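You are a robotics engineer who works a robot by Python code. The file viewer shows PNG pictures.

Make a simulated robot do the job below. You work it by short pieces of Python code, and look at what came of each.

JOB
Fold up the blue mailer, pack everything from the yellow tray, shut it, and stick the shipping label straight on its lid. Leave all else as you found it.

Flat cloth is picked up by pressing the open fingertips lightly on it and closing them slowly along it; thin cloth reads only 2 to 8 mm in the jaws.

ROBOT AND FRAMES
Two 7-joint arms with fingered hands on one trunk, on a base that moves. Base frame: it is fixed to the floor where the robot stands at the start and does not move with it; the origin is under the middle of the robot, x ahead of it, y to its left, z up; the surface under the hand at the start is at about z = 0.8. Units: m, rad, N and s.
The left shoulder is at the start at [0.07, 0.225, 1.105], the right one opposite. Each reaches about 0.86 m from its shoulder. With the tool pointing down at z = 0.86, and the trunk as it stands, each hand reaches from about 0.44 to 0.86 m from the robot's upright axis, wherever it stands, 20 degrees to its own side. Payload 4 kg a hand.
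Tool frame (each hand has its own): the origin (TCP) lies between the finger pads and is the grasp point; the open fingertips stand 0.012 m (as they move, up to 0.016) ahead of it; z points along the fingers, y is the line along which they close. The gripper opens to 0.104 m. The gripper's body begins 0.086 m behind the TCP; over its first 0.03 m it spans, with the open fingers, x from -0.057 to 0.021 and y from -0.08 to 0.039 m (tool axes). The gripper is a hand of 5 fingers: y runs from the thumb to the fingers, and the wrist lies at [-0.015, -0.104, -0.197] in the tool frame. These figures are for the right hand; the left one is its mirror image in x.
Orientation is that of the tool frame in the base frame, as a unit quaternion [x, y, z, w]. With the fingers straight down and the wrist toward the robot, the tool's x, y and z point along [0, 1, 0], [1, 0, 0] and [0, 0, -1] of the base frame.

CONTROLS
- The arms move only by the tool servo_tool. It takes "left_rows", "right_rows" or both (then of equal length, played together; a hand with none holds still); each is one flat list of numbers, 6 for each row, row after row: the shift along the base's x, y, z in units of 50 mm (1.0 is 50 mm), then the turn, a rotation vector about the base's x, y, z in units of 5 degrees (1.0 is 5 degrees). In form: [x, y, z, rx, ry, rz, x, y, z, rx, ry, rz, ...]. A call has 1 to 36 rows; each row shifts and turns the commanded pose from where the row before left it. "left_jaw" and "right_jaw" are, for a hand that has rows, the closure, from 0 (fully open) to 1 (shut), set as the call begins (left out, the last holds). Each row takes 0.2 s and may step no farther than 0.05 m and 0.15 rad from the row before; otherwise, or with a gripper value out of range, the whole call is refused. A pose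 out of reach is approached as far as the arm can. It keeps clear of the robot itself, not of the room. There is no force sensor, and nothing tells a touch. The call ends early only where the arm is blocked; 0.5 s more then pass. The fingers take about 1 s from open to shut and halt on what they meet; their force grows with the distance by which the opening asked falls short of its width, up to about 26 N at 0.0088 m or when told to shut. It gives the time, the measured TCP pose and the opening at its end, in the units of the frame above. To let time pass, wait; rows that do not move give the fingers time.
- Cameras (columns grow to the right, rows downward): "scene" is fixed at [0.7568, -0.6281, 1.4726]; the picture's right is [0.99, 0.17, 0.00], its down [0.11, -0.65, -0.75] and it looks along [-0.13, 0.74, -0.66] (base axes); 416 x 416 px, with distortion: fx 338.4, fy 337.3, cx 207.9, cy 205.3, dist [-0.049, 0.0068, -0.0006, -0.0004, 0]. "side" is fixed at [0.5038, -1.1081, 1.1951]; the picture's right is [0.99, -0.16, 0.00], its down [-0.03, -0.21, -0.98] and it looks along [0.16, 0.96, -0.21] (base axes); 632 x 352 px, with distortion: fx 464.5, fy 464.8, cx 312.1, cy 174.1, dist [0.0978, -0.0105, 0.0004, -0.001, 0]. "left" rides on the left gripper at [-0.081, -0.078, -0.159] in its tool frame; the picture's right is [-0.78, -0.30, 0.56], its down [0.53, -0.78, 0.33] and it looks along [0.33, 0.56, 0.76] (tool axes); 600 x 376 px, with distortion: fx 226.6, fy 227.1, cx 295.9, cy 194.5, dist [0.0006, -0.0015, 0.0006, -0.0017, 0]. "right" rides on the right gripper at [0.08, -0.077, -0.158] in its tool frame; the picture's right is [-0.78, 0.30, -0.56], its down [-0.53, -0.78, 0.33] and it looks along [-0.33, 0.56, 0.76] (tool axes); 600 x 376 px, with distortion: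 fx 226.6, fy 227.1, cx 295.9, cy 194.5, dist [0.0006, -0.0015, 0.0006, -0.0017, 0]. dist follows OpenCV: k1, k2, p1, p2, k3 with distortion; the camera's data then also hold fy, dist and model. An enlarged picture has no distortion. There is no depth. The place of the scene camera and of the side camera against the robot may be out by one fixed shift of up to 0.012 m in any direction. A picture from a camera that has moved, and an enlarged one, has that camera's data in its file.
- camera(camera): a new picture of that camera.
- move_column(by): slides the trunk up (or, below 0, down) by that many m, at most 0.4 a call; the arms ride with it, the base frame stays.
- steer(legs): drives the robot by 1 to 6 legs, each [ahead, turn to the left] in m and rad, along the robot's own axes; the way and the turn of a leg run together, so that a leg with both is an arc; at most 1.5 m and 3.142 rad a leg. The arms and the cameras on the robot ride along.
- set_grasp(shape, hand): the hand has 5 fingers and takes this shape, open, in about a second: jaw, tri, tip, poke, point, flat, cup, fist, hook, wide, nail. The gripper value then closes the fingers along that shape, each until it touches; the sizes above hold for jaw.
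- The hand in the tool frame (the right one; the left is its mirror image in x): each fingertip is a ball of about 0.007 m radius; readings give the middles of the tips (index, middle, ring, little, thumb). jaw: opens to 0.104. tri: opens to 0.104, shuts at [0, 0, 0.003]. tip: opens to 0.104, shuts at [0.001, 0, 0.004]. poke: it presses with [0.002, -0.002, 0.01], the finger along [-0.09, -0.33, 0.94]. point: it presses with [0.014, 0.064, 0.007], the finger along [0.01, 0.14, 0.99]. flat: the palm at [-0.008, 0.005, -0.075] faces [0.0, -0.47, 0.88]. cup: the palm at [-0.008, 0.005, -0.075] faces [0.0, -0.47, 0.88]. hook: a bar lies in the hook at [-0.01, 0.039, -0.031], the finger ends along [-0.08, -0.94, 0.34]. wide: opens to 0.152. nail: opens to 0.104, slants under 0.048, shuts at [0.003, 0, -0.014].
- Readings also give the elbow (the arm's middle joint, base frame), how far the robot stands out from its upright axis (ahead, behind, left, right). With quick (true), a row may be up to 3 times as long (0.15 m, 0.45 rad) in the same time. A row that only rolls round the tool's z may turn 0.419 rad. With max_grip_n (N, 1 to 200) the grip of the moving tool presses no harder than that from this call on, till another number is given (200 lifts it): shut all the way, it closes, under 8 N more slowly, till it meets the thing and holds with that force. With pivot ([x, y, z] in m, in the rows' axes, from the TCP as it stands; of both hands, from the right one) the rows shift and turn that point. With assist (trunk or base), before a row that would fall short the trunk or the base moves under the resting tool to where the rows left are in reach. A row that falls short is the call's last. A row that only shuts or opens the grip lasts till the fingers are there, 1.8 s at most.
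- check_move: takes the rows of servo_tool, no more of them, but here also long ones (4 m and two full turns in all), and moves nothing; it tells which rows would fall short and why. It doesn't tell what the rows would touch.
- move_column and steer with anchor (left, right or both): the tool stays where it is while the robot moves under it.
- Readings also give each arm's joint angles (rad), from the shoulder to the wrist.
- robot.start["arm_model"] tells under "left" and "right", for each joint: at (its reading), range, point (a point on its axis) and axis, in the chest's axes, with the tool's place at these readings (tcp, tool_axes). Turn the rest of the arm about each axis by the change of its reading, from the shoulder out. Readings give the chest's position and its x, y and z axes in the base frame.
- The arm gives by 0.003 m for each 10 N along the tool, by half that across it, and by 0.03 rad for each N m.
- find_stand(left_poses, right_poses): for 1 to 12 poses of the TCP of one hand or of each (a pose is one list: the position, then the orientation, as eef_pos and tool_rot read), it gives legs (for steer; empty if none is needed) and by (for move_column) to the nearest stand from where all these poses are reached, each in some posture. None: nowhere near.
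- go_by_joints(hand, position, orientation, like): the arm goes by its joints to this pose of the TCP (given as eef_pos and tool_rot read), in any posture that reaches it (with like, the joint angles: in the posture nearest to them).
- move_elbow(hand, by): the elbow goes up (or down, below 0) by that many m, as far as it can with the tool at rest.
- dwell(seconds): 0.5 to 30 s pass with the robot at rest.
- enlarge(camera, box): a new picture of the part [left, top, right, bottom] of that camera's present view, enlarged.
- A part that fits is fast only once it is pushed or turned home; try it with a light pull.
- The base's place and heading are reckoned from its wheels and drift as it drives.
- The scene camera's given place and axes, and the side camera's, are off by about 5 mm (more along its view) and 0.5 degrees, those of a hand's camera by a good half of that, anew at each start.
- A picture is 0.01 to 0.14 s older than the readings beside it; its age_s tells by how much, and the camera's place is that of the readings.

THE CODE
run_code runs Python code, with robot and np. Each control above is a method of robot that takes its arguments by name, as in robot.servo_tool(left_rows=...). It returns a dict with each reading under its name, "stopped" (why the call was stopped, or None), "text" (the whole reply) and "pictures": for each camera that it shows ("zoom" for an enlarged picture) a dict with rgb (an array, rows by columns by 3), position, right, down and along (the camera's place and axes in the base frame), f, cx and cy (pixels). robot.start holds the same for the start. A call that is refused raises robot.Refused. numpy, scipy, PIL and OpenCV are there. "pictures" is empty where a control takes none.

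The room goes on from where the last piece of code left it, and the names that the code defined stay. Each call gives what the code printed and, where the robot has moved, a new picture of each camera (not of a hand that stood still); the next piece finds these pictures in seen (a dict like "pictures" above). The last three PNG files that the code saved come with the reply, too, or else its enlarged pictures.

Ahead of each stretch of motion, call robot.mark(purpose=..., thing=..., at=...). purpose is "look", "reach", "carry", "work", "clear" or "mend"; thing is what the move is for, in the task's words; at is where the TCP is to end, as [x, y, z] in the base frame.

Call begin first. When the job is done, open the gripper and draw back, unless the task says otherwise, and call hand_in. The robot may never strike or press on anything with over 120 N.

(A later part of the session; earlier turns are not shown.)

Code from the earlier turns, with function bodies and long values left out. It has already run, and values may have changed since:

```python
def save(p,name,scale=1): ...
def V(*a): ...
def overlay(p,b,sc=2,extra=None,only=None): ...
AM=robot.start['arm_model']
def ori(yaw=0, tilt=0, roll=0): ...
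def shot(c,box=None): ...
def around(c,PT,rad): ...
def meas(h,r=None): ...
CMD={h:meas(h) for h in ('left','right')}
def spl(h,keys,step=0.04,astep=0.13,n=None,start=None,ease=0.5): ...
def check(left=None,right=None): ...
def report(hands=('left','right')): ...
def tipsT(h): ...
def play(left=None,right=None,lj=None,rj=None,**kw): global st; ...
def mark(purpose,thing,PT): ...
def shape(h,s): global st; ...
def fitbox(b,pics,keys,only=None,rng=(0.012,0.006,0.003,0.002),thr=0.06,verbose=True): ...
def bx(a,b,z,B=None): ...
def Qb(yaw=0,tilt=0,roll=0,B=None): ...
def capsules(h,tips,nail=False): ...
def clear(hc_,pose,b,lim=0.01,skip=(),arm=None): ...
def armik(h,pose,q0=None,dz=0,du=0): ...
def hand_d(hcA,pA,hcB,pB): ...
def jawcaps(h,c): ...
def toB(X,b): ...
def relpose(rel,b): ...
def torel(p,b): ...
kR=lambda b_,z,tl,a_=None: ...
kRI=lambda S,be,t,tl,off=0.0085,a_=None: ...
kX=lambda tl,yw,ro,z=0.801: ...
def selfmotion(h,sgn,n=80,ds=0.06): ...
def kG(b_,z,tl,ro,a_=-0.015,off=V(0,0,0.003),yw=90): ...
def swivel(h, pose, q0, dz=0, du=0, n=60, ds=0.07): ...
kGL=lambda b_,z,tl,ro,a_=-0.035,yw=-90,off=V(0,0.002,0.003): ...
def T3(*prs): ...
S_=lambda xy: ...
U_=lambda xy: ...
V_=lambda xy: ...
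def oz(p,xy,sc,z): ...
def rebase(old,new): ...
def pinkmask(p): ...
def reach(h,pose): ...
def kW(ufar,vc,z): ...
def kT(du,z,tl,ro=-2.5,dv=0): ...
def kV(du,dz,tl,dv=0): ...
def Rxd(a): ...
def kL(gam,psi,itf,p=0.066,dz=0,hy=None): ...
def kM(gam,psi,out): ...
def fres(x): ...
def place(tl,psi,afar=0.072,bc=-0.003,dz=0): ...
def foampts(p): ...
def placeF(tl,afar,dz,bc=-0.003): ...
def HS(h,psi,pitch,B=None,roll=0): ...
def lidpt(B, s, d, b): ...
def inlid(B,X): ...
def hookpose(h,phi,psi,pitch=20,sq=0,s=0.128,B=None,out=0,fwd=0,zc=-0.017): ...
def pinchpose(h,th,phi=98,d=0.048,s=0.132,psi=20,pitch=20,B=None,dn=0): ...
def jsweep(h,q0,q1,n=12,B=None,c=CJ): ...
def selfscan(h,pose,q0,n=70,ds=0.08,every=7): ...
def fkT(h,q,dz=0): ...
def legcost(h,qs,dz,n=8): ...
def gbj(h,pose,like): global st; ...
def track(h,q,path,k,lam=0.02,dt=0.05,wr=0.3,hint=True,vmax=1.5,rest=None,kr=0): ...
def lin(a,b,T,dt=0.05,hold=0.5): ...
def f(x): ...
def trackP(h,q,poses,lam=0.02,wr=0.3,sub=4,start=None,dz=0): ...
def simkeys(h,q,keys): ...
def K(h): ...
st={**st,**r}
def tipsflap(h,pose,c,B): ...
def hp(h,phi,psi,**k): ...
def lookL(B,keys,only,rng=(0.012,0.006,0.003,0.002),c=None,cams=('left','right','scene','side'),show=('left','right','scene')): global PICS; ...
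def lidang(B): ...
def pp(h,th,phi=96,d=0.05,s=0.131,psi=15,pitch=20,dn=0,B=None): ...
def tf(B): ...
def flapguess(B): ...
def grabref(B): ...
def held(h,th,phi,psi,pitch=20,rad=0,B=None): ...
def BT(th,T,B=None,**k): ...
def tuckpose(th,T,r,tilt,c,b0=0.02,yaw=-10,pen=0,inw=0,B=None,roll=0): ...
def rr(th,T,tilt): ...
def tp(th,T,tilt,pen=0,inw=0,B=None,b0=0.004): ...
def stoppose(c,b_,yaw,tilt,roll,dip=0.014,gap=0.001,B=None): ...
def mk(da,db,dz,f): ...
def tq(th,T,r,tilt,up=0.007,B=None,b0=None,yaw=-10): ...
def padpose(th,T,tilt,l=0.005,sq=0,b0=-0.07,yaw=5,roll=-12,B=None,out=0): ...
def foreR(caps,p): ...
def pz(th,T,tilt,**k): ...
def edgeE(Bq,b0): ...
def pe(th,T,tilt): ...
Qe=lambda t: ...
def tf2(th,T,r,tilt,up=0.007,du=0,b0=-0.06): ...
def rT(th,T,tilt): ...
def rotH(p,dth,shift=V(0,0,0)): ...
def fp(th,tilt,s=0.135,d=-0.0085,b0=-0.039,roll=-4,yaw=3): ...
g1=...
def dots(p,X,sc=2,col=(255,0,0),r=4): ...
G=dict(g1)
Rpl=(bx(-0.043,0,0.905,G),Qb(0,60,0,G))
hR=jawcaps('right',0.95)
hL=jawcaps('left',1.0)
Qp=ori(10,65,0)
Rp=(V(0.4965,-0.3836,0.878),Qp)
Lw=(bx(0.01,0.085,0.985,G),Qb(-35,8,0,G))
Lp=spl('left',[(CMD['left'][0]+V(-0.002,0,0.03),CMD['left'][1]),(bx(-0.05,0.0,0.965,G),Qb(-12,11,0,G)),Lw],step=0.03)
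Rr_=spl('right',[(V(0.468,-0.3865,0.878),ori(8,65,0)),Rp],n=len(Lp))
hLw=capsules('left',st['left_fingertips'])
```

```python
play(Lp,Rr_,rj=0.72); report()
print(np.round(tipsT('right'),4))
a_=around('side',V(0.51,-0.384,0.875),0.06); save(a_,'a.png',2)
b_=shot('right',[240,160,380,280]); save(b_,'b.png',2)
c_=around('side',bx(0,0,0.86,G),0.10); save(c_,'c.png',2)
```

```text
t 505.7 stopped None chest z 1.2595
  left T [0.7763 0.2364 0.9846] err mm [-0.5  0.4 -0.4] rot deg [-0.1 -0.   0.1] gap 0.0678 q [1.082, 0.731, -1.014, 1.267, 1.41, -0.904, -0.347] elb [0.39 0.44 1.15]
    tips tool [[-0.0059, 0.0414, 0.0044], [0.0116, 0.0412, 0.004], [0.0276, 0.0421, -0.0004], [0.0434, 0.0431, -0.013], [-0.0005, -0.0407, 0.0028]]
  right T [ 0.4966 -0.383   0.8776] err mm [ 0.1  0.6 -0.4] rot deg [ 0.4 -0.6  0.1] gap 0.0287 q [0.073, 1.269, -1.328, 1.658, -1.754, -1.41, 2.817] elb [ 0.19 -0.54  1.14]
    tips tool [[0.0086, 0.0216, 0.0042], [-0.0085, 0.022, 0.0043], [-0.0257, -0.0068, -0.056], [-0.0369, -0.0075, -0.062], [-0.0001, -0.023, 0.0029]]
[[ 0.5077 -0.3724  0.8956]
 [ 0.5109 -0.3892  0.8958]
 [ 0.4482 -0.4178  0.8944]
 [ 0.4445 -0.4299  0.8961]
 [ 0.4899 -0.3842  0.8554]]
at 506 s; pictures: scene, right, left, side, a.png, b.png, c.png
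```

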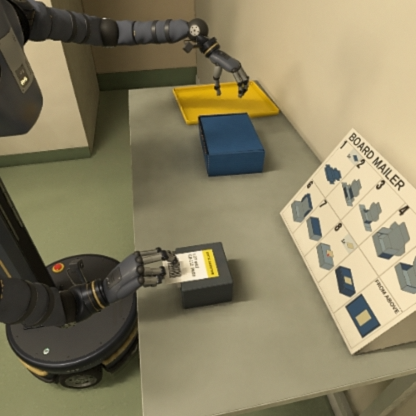

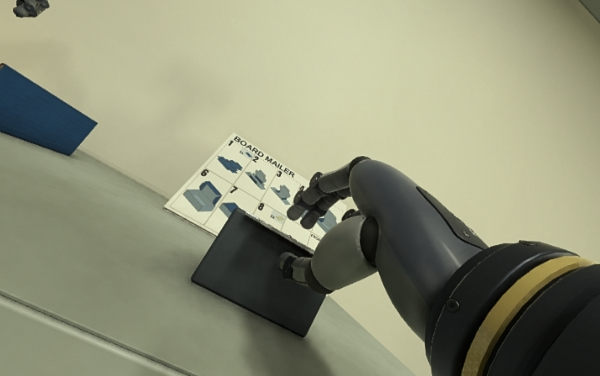

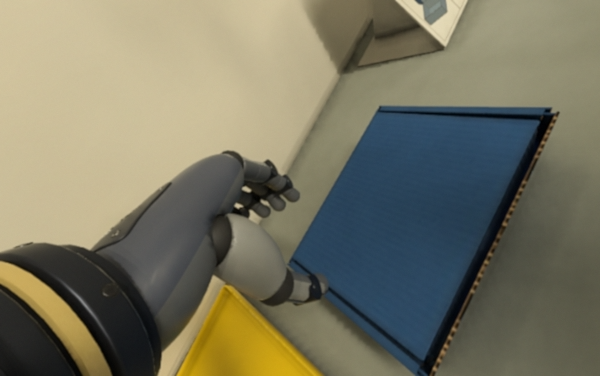

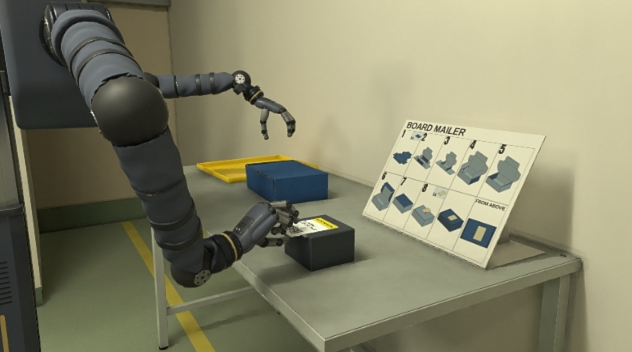

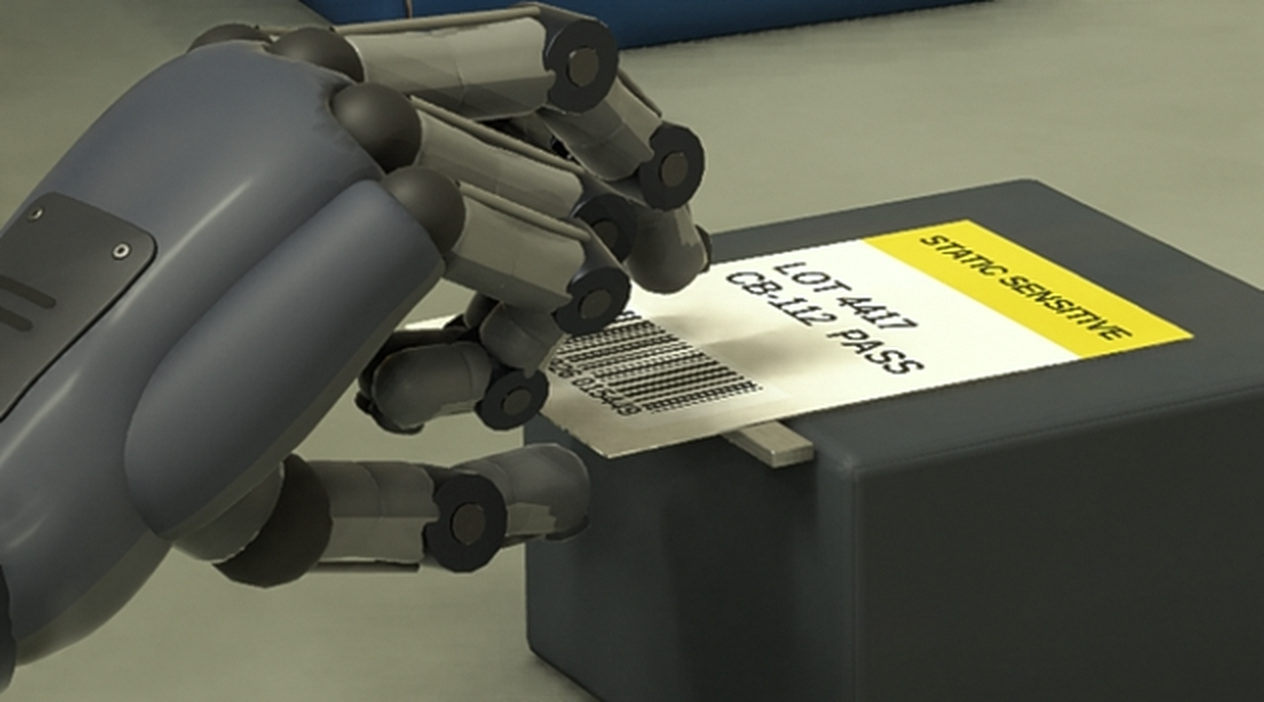

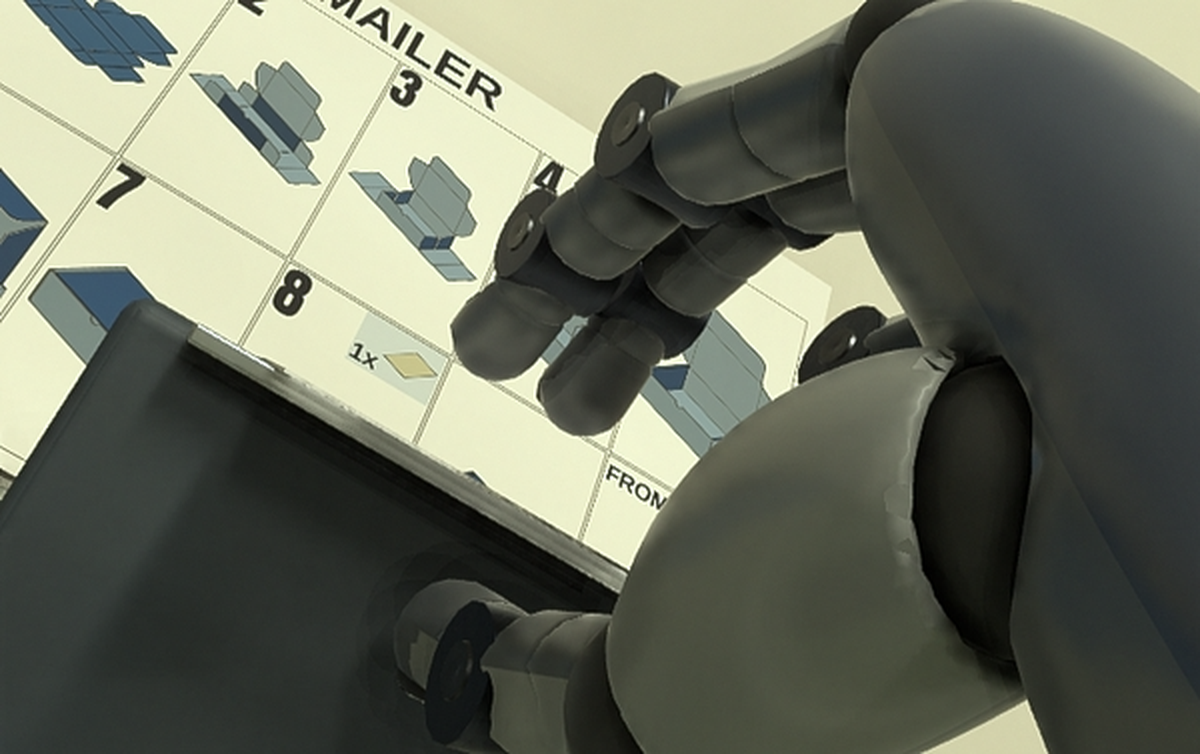

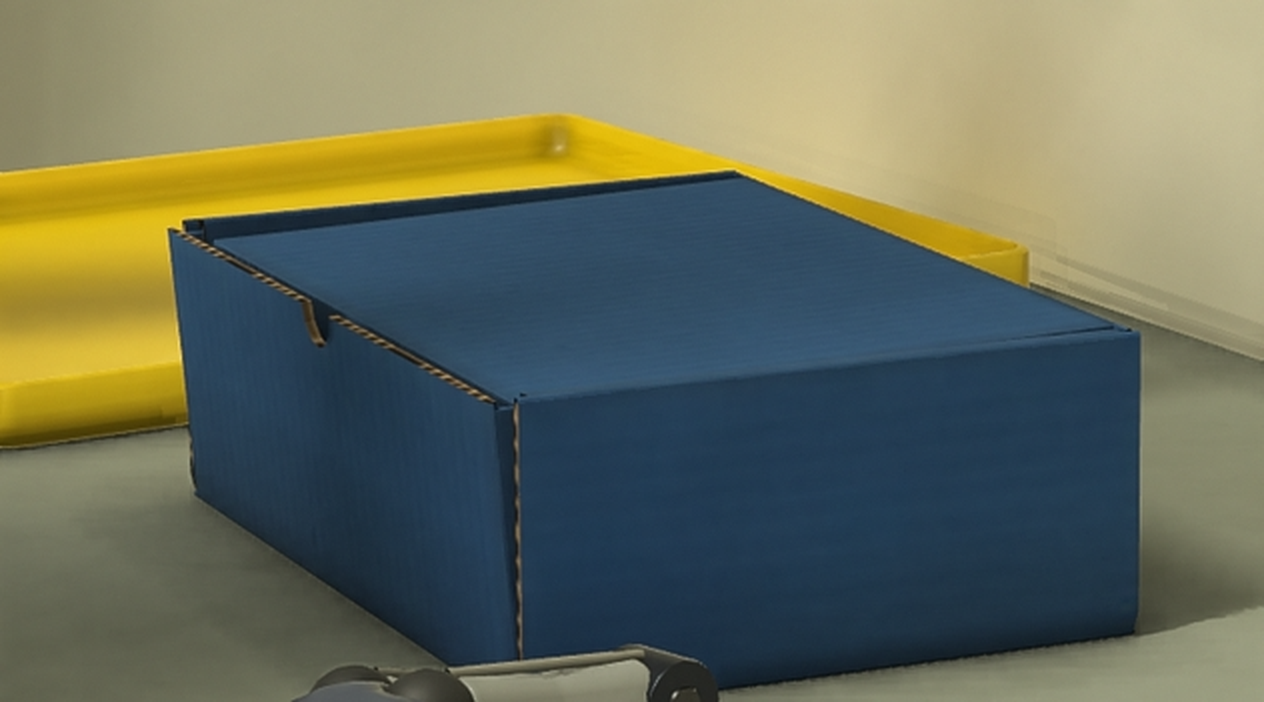

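```python
mark('reach','shipping label',CMD['right'][0])
play(right=[CMD['right']],rj=1.0,max_grip_n=12); report(['right'])
print(np.round(tipsT('right'),4))
a_=around('side',V(0.53,-0.384,0.875),0.06); save(a_,'a.png',2)
b_=shot('right',[240,160,380,280]); save(b_,'b.png',2)
c_=around('scene',V(0.53,-0.384,0.875),0.10); save(c_,'c.png',2)
```

```text
t 507.6 stopped None chest z 1.2595
  right T [ 0.4978 -0.382   0.8783] err mm [1.3 1.6 0.3] rot deg [ 0.3 -0.9 -0.2] gap 0.0007 q [0.075, 1.267, -1.326, 1.658, -1.756, -1.414, 2.817] elb [ 0.19 -0.54  1.14]
    tips tool [[0.0081, 0.0054, 0.0046], [-0.0088, 0.0051, 0.0042], [-0.0254, -0.0068, -0.0604], [-0.0366, -0.0083, -0.0651], [-0.0001, -0.0072, 0.0022]]
[[ 0.5027 -0.3729  0.8814]
 [ 0.5051 -0.3896  0.8812]
 [ 0.445  -0.4169  0.8966]
 [ 0.4421 -0.4288  0.8971]
 [ 0.4969 -0.3822  0.8708]]
at 508 s; pictures: scene, right, side, a.png, b.png, c.png
```

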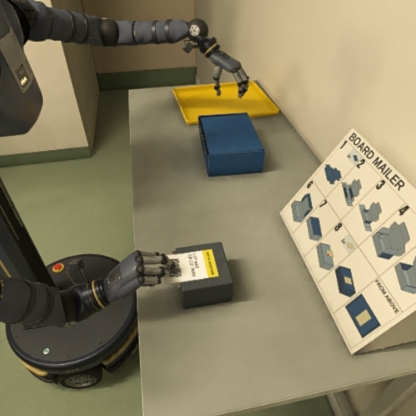

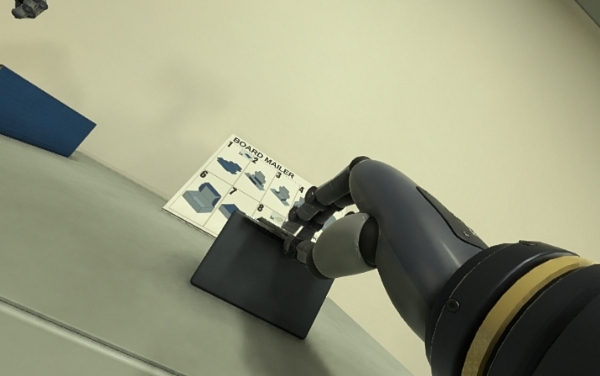

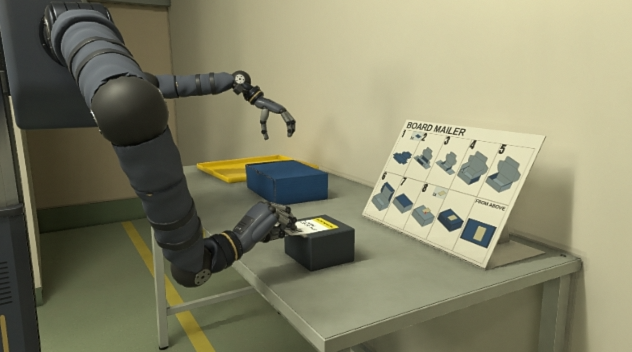

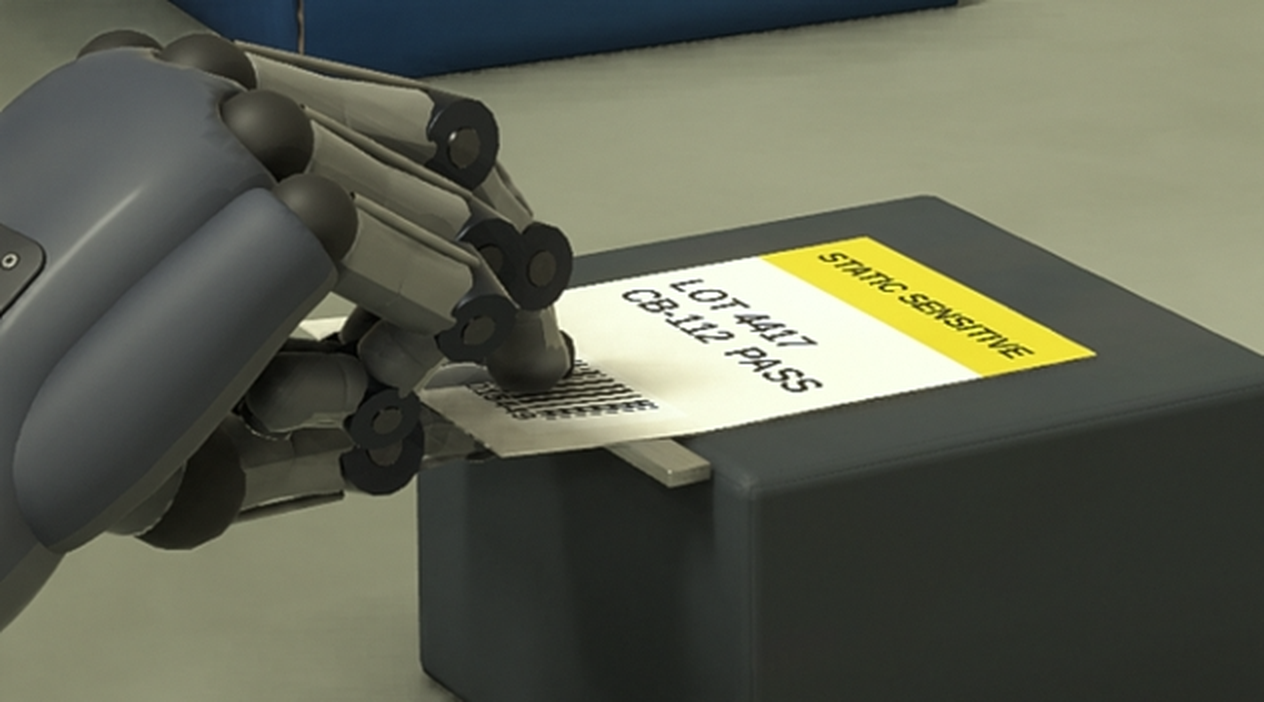

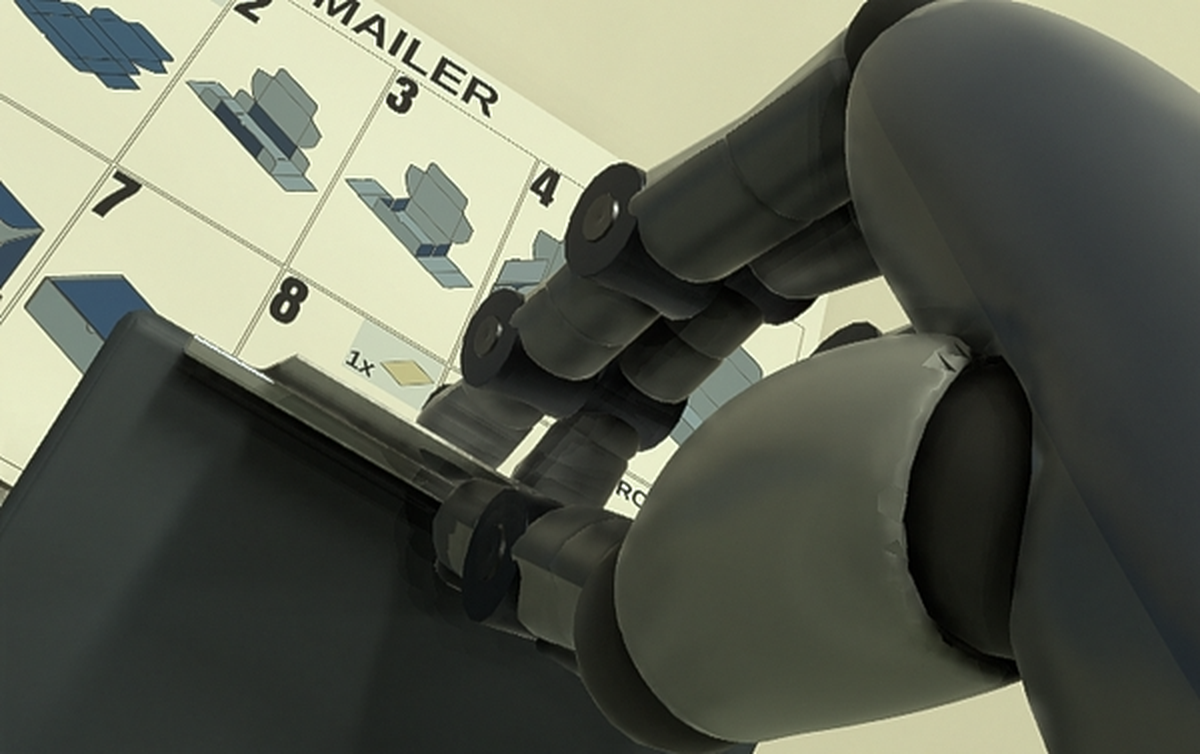

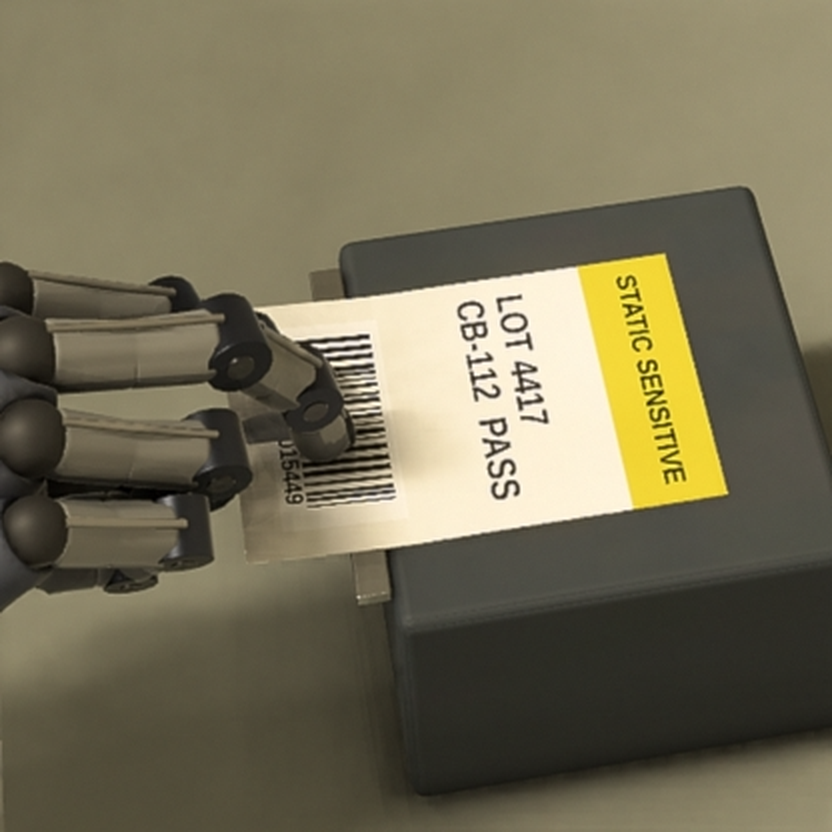

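```python
P0=CMD['right'][0].copy()
mark('carry','shipping label',P0+V(-0.012,0,0.02))
R_=spl('right',[(P0+V(-0.012,0,0.02),Qp)],n=5)
check(right=R_); play(right=R_); report(['right'])
a_=around('side',V(0.53,-0.384,0.88),0.06); save(a_,'a.png',2)
b_=shot('right',[220,140,380,280]); save(b_,'b.png',2)
c_=around('scene',V(0.53,-0.384,0.875),0.10); save(c_,'c.png',2)
```

```text
check(5 rows): every row is in reach
t 509.0 stopped None chest z 1.2595
  right T [ 0.4853 -0.3825  0.8987] err mm [0.8 1.1 0.7] rot deg [ 0.3 -0.6 -0. ] gap 0.0 q [0.049, 1.335, -1.33, 1.747, -1.744, -1.433, 2.789] elb [ 0.18 -0.54  1.16]
    tips tool [[0.0081, 0.0054, 0.0046], [-0.0098, 0.0029, 0.0032], [-0.0256, -0.005, -0.0643], [-0.0363, -0.0061, -0.0705], [-0.0004, -0.0057, 0.002]]
at 509 s; pictures: scene, right, side, a.png, b.png, c.png
```

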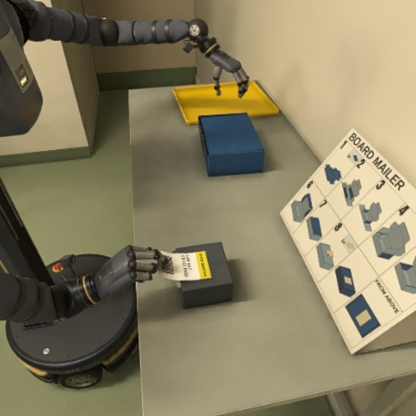

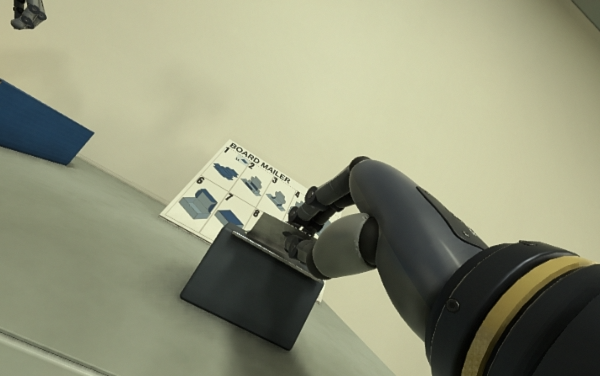

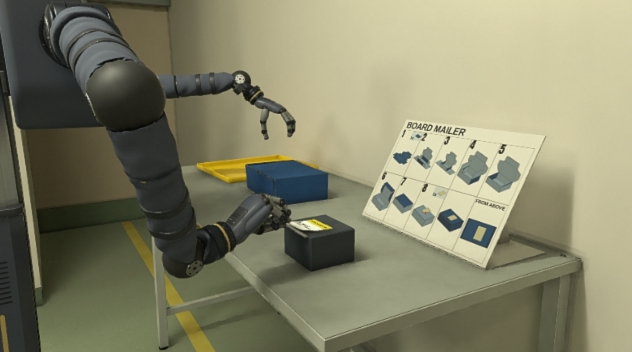

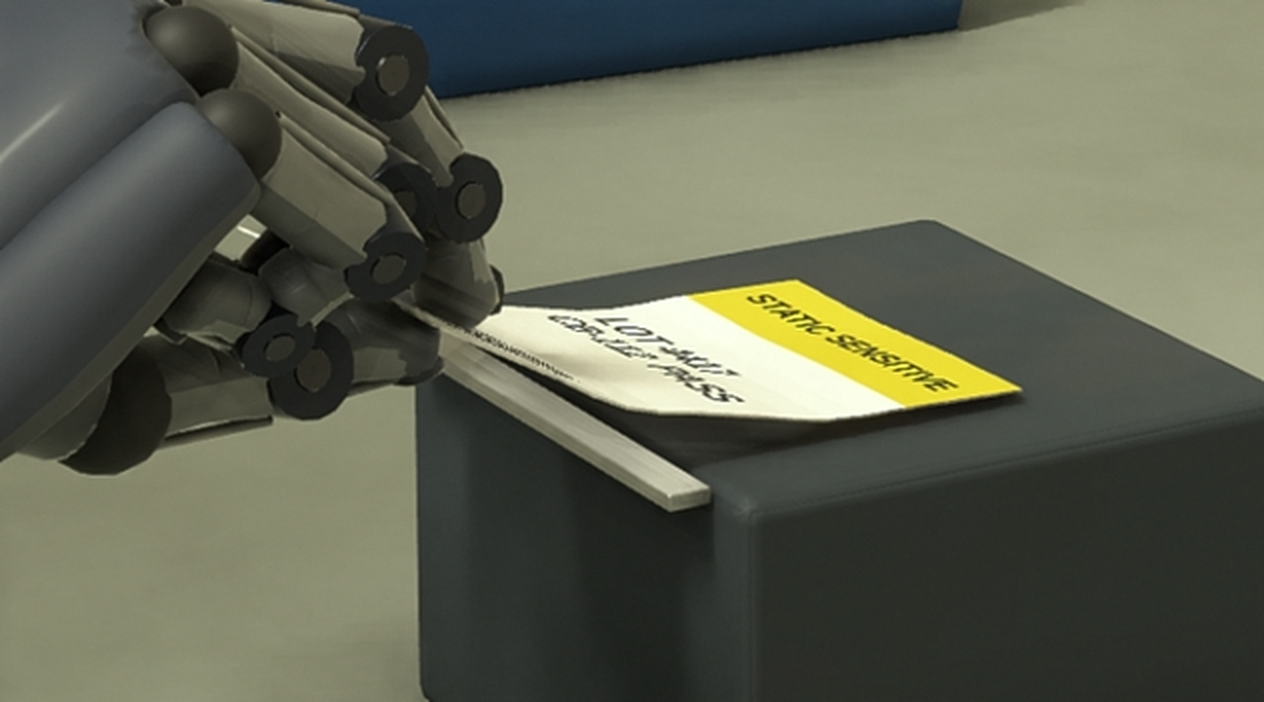

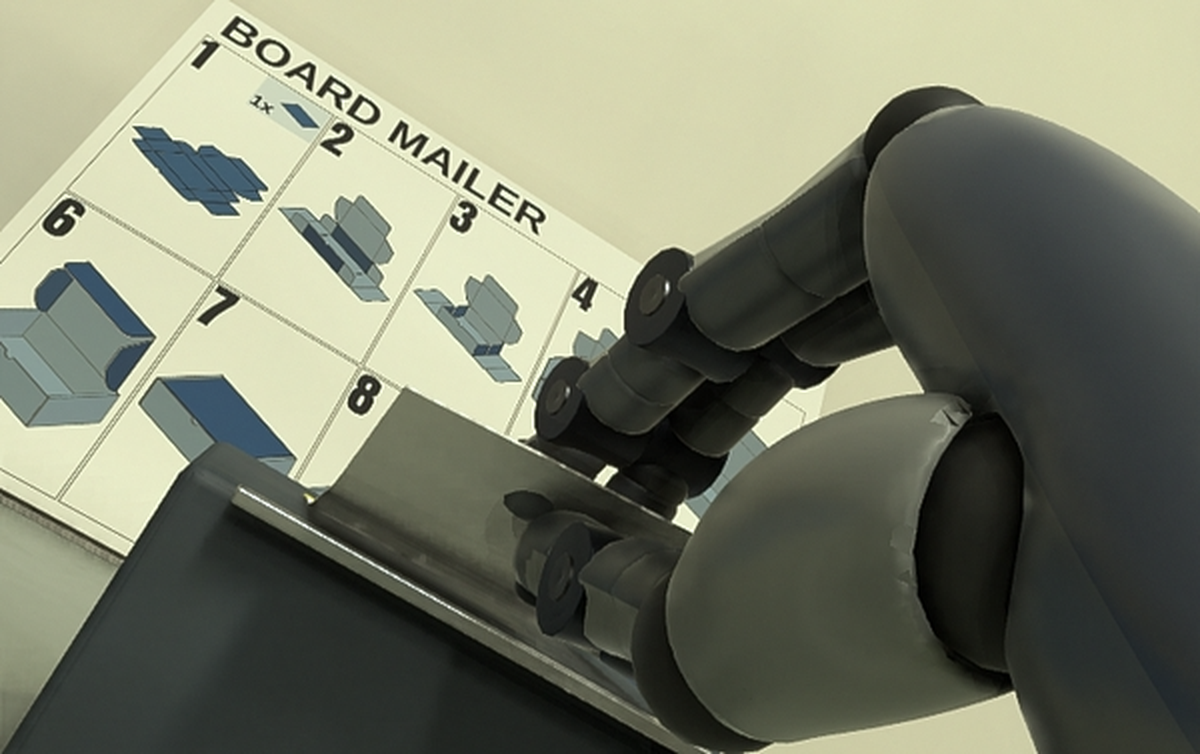

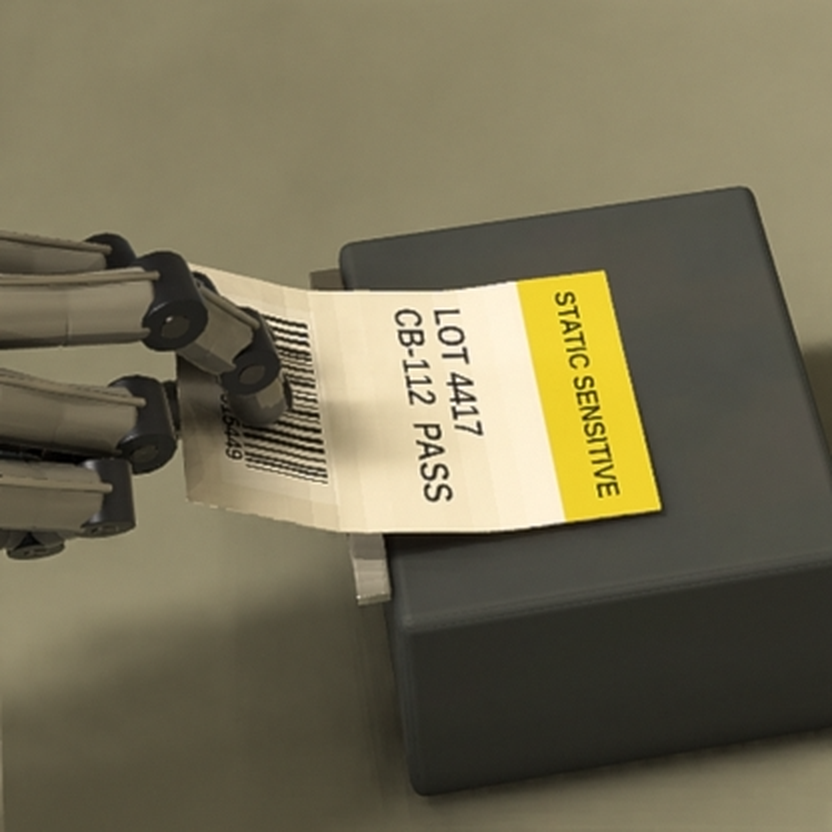

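```python
P1=CMD['right'][0].copy()
keys=[(P1+V(0.0,0.003,0.035),Qp),(V(0.505,-0.35,0.975),ori(9,66,0)),(V(0.56,-0.22,1.0),ori(8,68,0))]
R_=spl('right',keys,step=0.03)
for o in trackP('right',st['right_joint angles'],R_): print(np.round(o[0],2))
if check(right=R_):
    mark('carry','shipping label',keys[-1][0]); play(right=R_); report(['right'])
    c0=CMD['right'][0]+V(0.03,0,-0.025)
    a_=around('side',c0,0.07); save(a_,'a.png',2)
    b_=shot('right',[200,160,380,320]); save(b_,'b.png',2)
    c_=around('scene',c0,0.09); save(c_,'c.png',2)
```

```text
[ 0.05  1.4  -1.33  1.84 -1.72 -1.42  2.76]
[ 0.05  1.46 -1.32  1.92 -1.7  -1.41  2.73]
[ 0.08  1.48 -1.29  2.01 -1.65 -1.37  2.66]
[ 0.11  1.46 -1.27  2.07 -1.62 -1.33  2.59]
[ 0.13  1.42 -1.25  2.11 -1.58 -1.29  2.51]
[ 0.16  1.37 -1.23  2.14 -1.54 -1.26  2.41]
[ 0.19  1.3  -1.22  2.17 -1.51 -1.22  2.32]
[ 0.21  1.22 -1.21  2.17 -1.47 -1.2   2.22]
[ 0.23  1.13 -1.2   2.17 -1.45 -1.18  2.13]
check(9 rows): every row is in reach
t 511.3 stopped None chest z 1.2604
  right T [ 0.5614 -0.2179  0.9966] err mm [ 1.4  2.1 -3.4] rot deg [ 0.3 -0.9 -0.1] gap 0.0002 q [0.265, 1.121, -1.248, 2.145, -1.468, -1.204, 2.155] elb [ 0.22 -0.51  1.11]
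    tips tool [[0.0085, 0.0045, 0.0034], [-0.0098, 0.0029, 0.0032], [-0.0256, -0.005, -0.0643], [-0.0365, -0.0062, -0.071], [-0.0004, -0.0057, 0.002]]
at 511 s; pictures: scene, right, side, a.png, b.png, c.png
```

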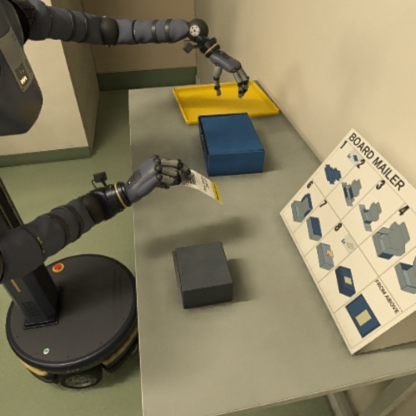

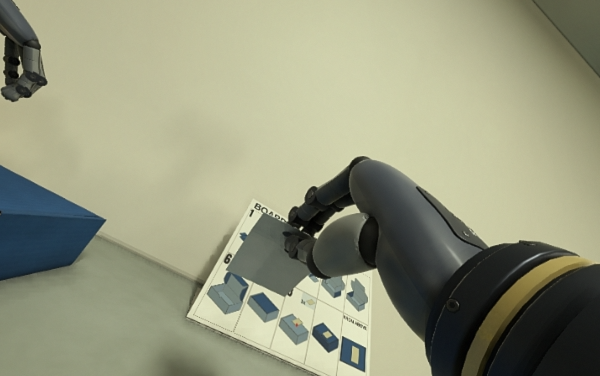

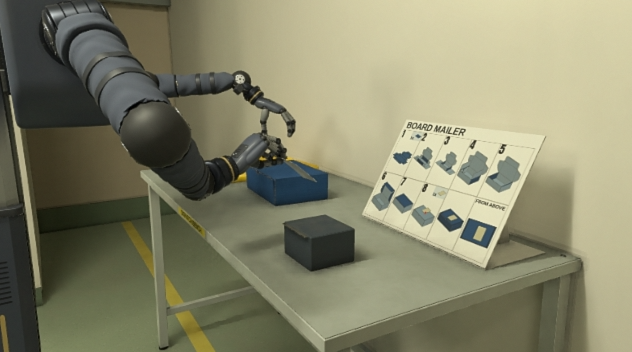

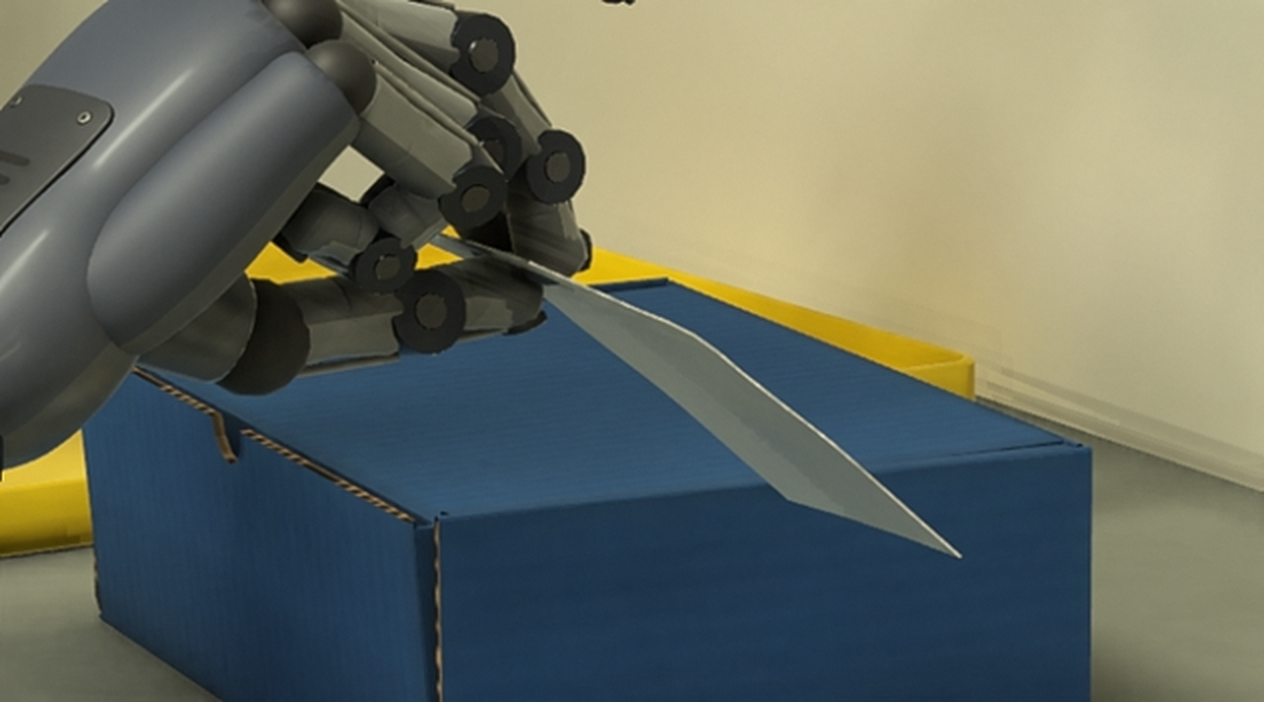

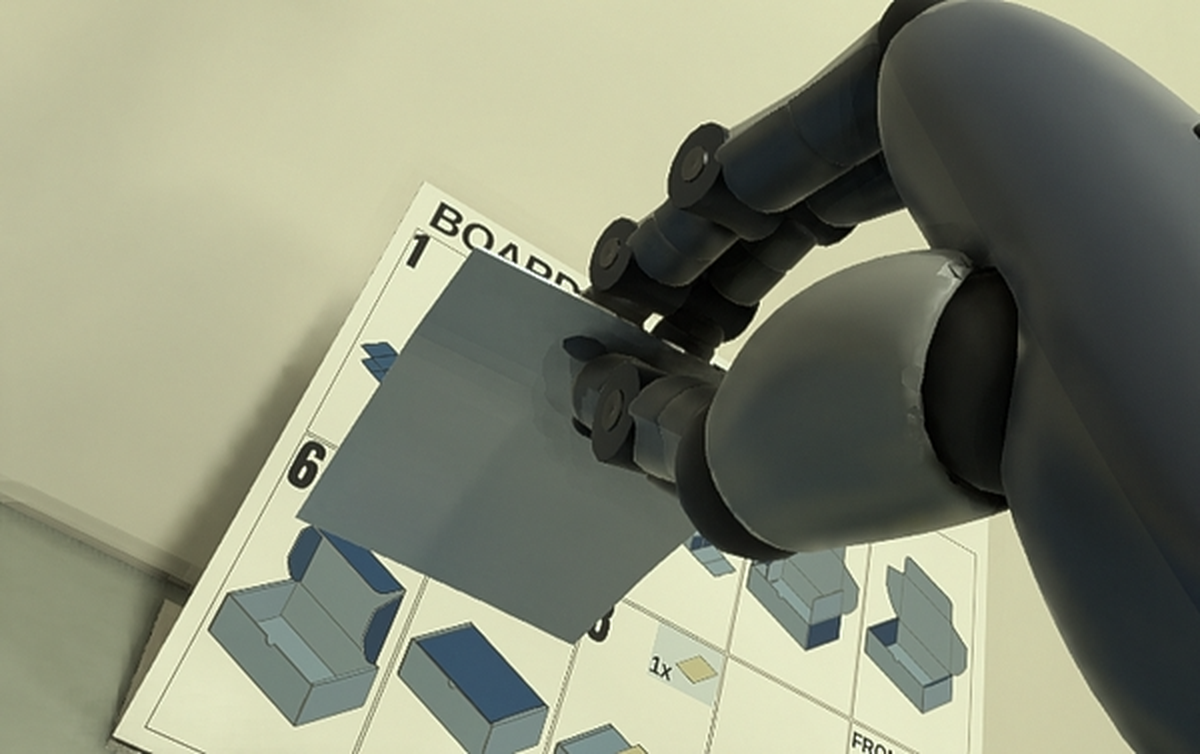

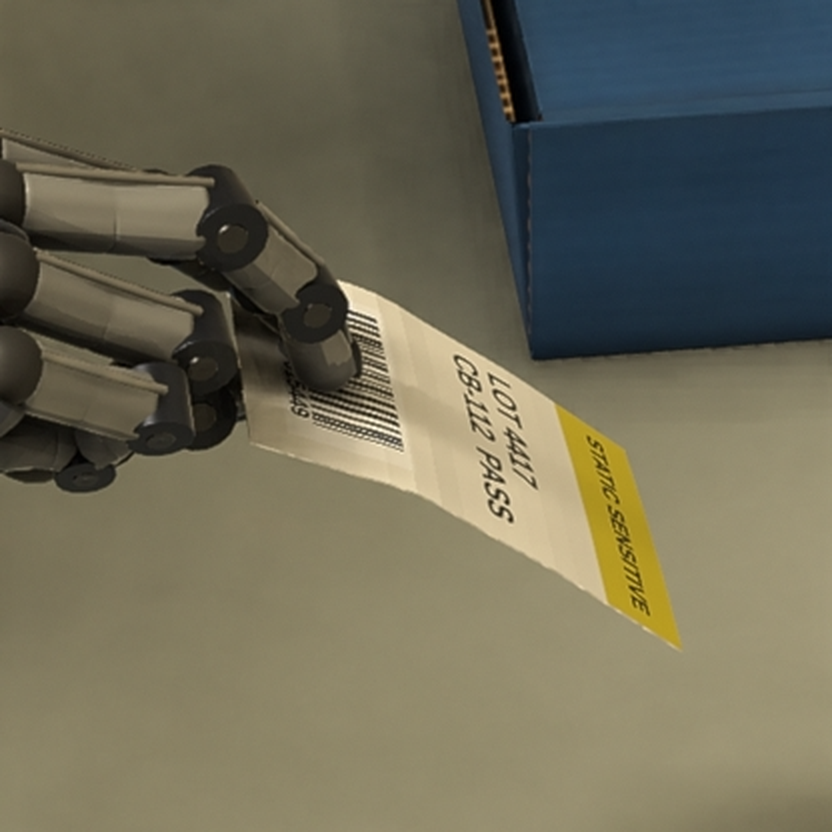

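```python
pS,pR,pC=a_,b_,c_
pts={'FL':T3((pS,(787,497),2),(pR,(297,516),2),(pC,(624,447),2)),'FR':T3((pS,(962,557),2),(pR,(575,644),2),(pC,(683,651),2)),
'FL2':T3((pS,(787,497),2),(pC,(624,447),2)),'FR2':T3((pS,(962,557),2),(pC,(683,651),2)),
'NR':T3((pS,(529,262),2),(pC,(251,443),2)),'HR':T3((pS,(690,333),2),(pC,(410,487),2))}
Pm,Qm=meas('right')
for k,(X,r) in pts.items(): print(k,X,r,'tool',np.round(Qm.T@(X-Pm),4))
d=pts['FL2'][0]-pts['FR2'][0]; print(np.linalg.norm(d),np.degrees(np.arctan2(-d[0],d[1])),np.degrees(np.arcsin(d[2]/np.linalg.norm(d))))
d=pts['FL'][0]-pts['FR'][0]; print(np.linalg.norm(d),np.degrees(np.arctan2(-d[0],d[1])),np.degrees(np.arcsin(d[2]/np.linalg.norm(d))))
for a,b in (('NR','HR'),('HR','FR2')):
    d=pts[b][0]-pts[a][0]; print(a,b,np.linalg.norm(d),np.degrees(np.arctan2(d[1],d[0])),np.degrees(np.arcsin(d[2]/np.linalg.norm(d))))
```

```text
FL [ 0.6429 -0.1875  0.9349] [1.1 0.9 0.2] tool [ 0.0188 -0.0271  0.1014]
FR [ 0.6399 -0.2639  0.938 ] [1.2 1.1 0.1] tool [-0.0565 -0.0289  0.0877]
FL2 [ 0.6436 -0.1856  0.9334] [0. 0.] tool [ 0.0205 -0.0281  0.1028]
FR2 [ 0.6405 -0.2624  0.9365] [0.2 0.2] tool [-0.0551 -0.03    0.089 ]
NR [ 0.549  -0.2561  1.0035] [0.1 0.1] tool [-0.0362  0.0002 -0.0189]
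HR [ 0.5821 -0.257   0.987 ] [0.8 0.8] tool [-0.0416 -0.0034  0.0175]
0.07692502843678387 -2.3114654551952585 -2.3095867557296934
0.07652169626975086 -2.2486790039569278 -2.321766824278418
NR HR 0.03699554027176784 -1.5575075323664551 -26.487317275506204
HR FR2 0.07739489647257111 -5.282875548676194 -40.73019140431526
at 511 s; pictures: none, as the robot has not moved
```

```python
pL=shot('left',[270,90,580,376]); pC2=around('scene',bx(0,0,0.87,G),0.16)
save(pL,'a.png',2); save(pC2,'b.png',2); print(pL['rgb'].shape)
G2=dict(g1); G2=fitbox(G2,[shot('left'),pC2,around('side',bx(0,0,0.86,G),0.12)],['u','v','yaw','L','F'],only=['L','F','SR','B'],rng=(0.005,0.003,0.002))
save(overlay(pL,G2,2,only=['L','F','SR','SL']),'c.png')
```

```text
(377, 600, 3)
{'u': 0.7613, 'v': 0.1515, 'yaw': -3.8, 'L': 93.4, 'F': 85.4} n 349 med |r| mm 0.54
at 511 s; pictures: a.png, b.png, c.png
```

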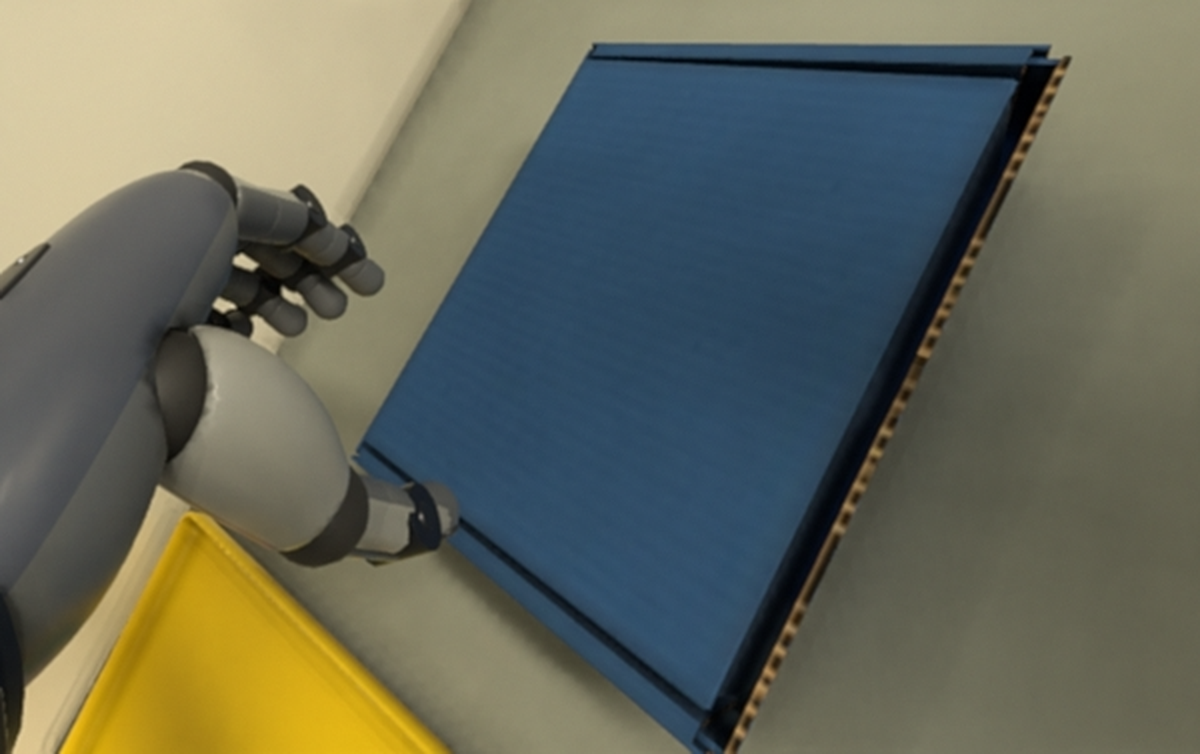

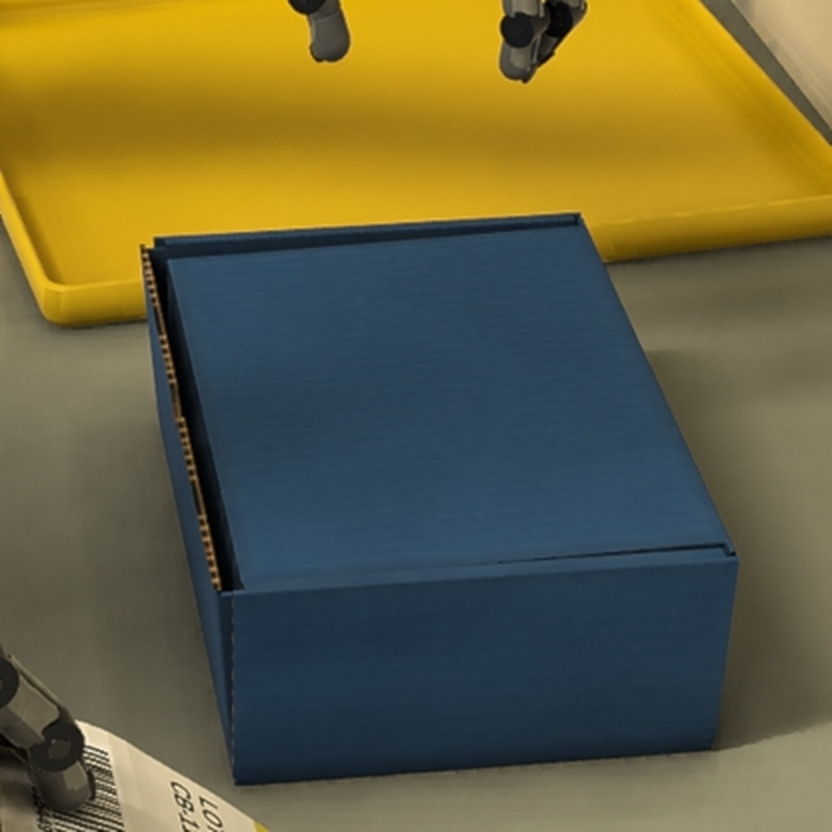

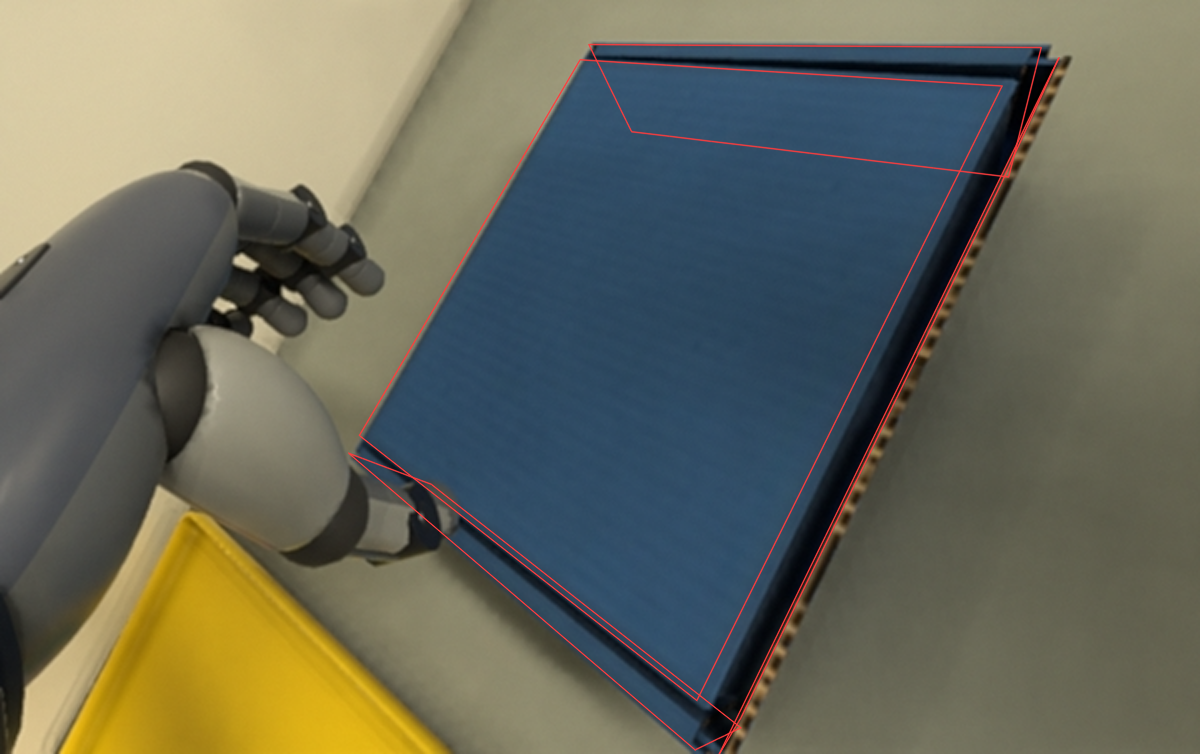

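```python
for k,a,b in (('lidFL',(712,706),(168,259)),('lidBL',(363,443),(578,223)),('lidBR',(590,58),(727,545)),('wallFR',(1050,45),(232,592)),('FwR',(1068,58),(219,590))):
    X,r=T3((pL,a,2),(pC2,b,2)); print(k,X,r,np.round(toB(X,G2),4))
for z in (0.877,0.879,0.881): print(np.round(toB(oz(pL,(1018,81),2,z),G2),4))
print(np.round(toB(lidpt(G2,0.136,-0.0015,0),G2),4),np.round(toB(lidpt(G2,0.0,-0.0015,0),G2),4),np.round(toB(lidpt(G2,0.175,-0.0015,0),G2),4))
```

```text
lidFL [0.6816 0.2774 0.8819] [1.4 1.4] [-0.0879  0.1203  0.8819]
lidBL [0.856  0.2704 0.8848] [0.9 0.9] [0.0865 0.1249 0.8848]
lidBR [0.8398 0.0211 0.8844] [1.8 1.8] [ 0.087  -0.1249  0.8844]
wallFR [0.6605 0.0241 0.8856] [0.6 0.6] [-0.0921 -0.1339  0.8856]
FwR [0.656  0.0284 0.8841] [1.3 1.3] [-0.0968 -0.1299  0.8841]
[-0.0881 -0.125   0.877 ]
[-0.0884 -0.1234  0.879 ]
[-0.0886 -0.1218  0.881 ]
[-0.0456  0.      0.8804] [0.0903 0.     0.8865] [-0.0845  0.      0.8786]
at 511 s; pictures: none, as the robot has not moved
```

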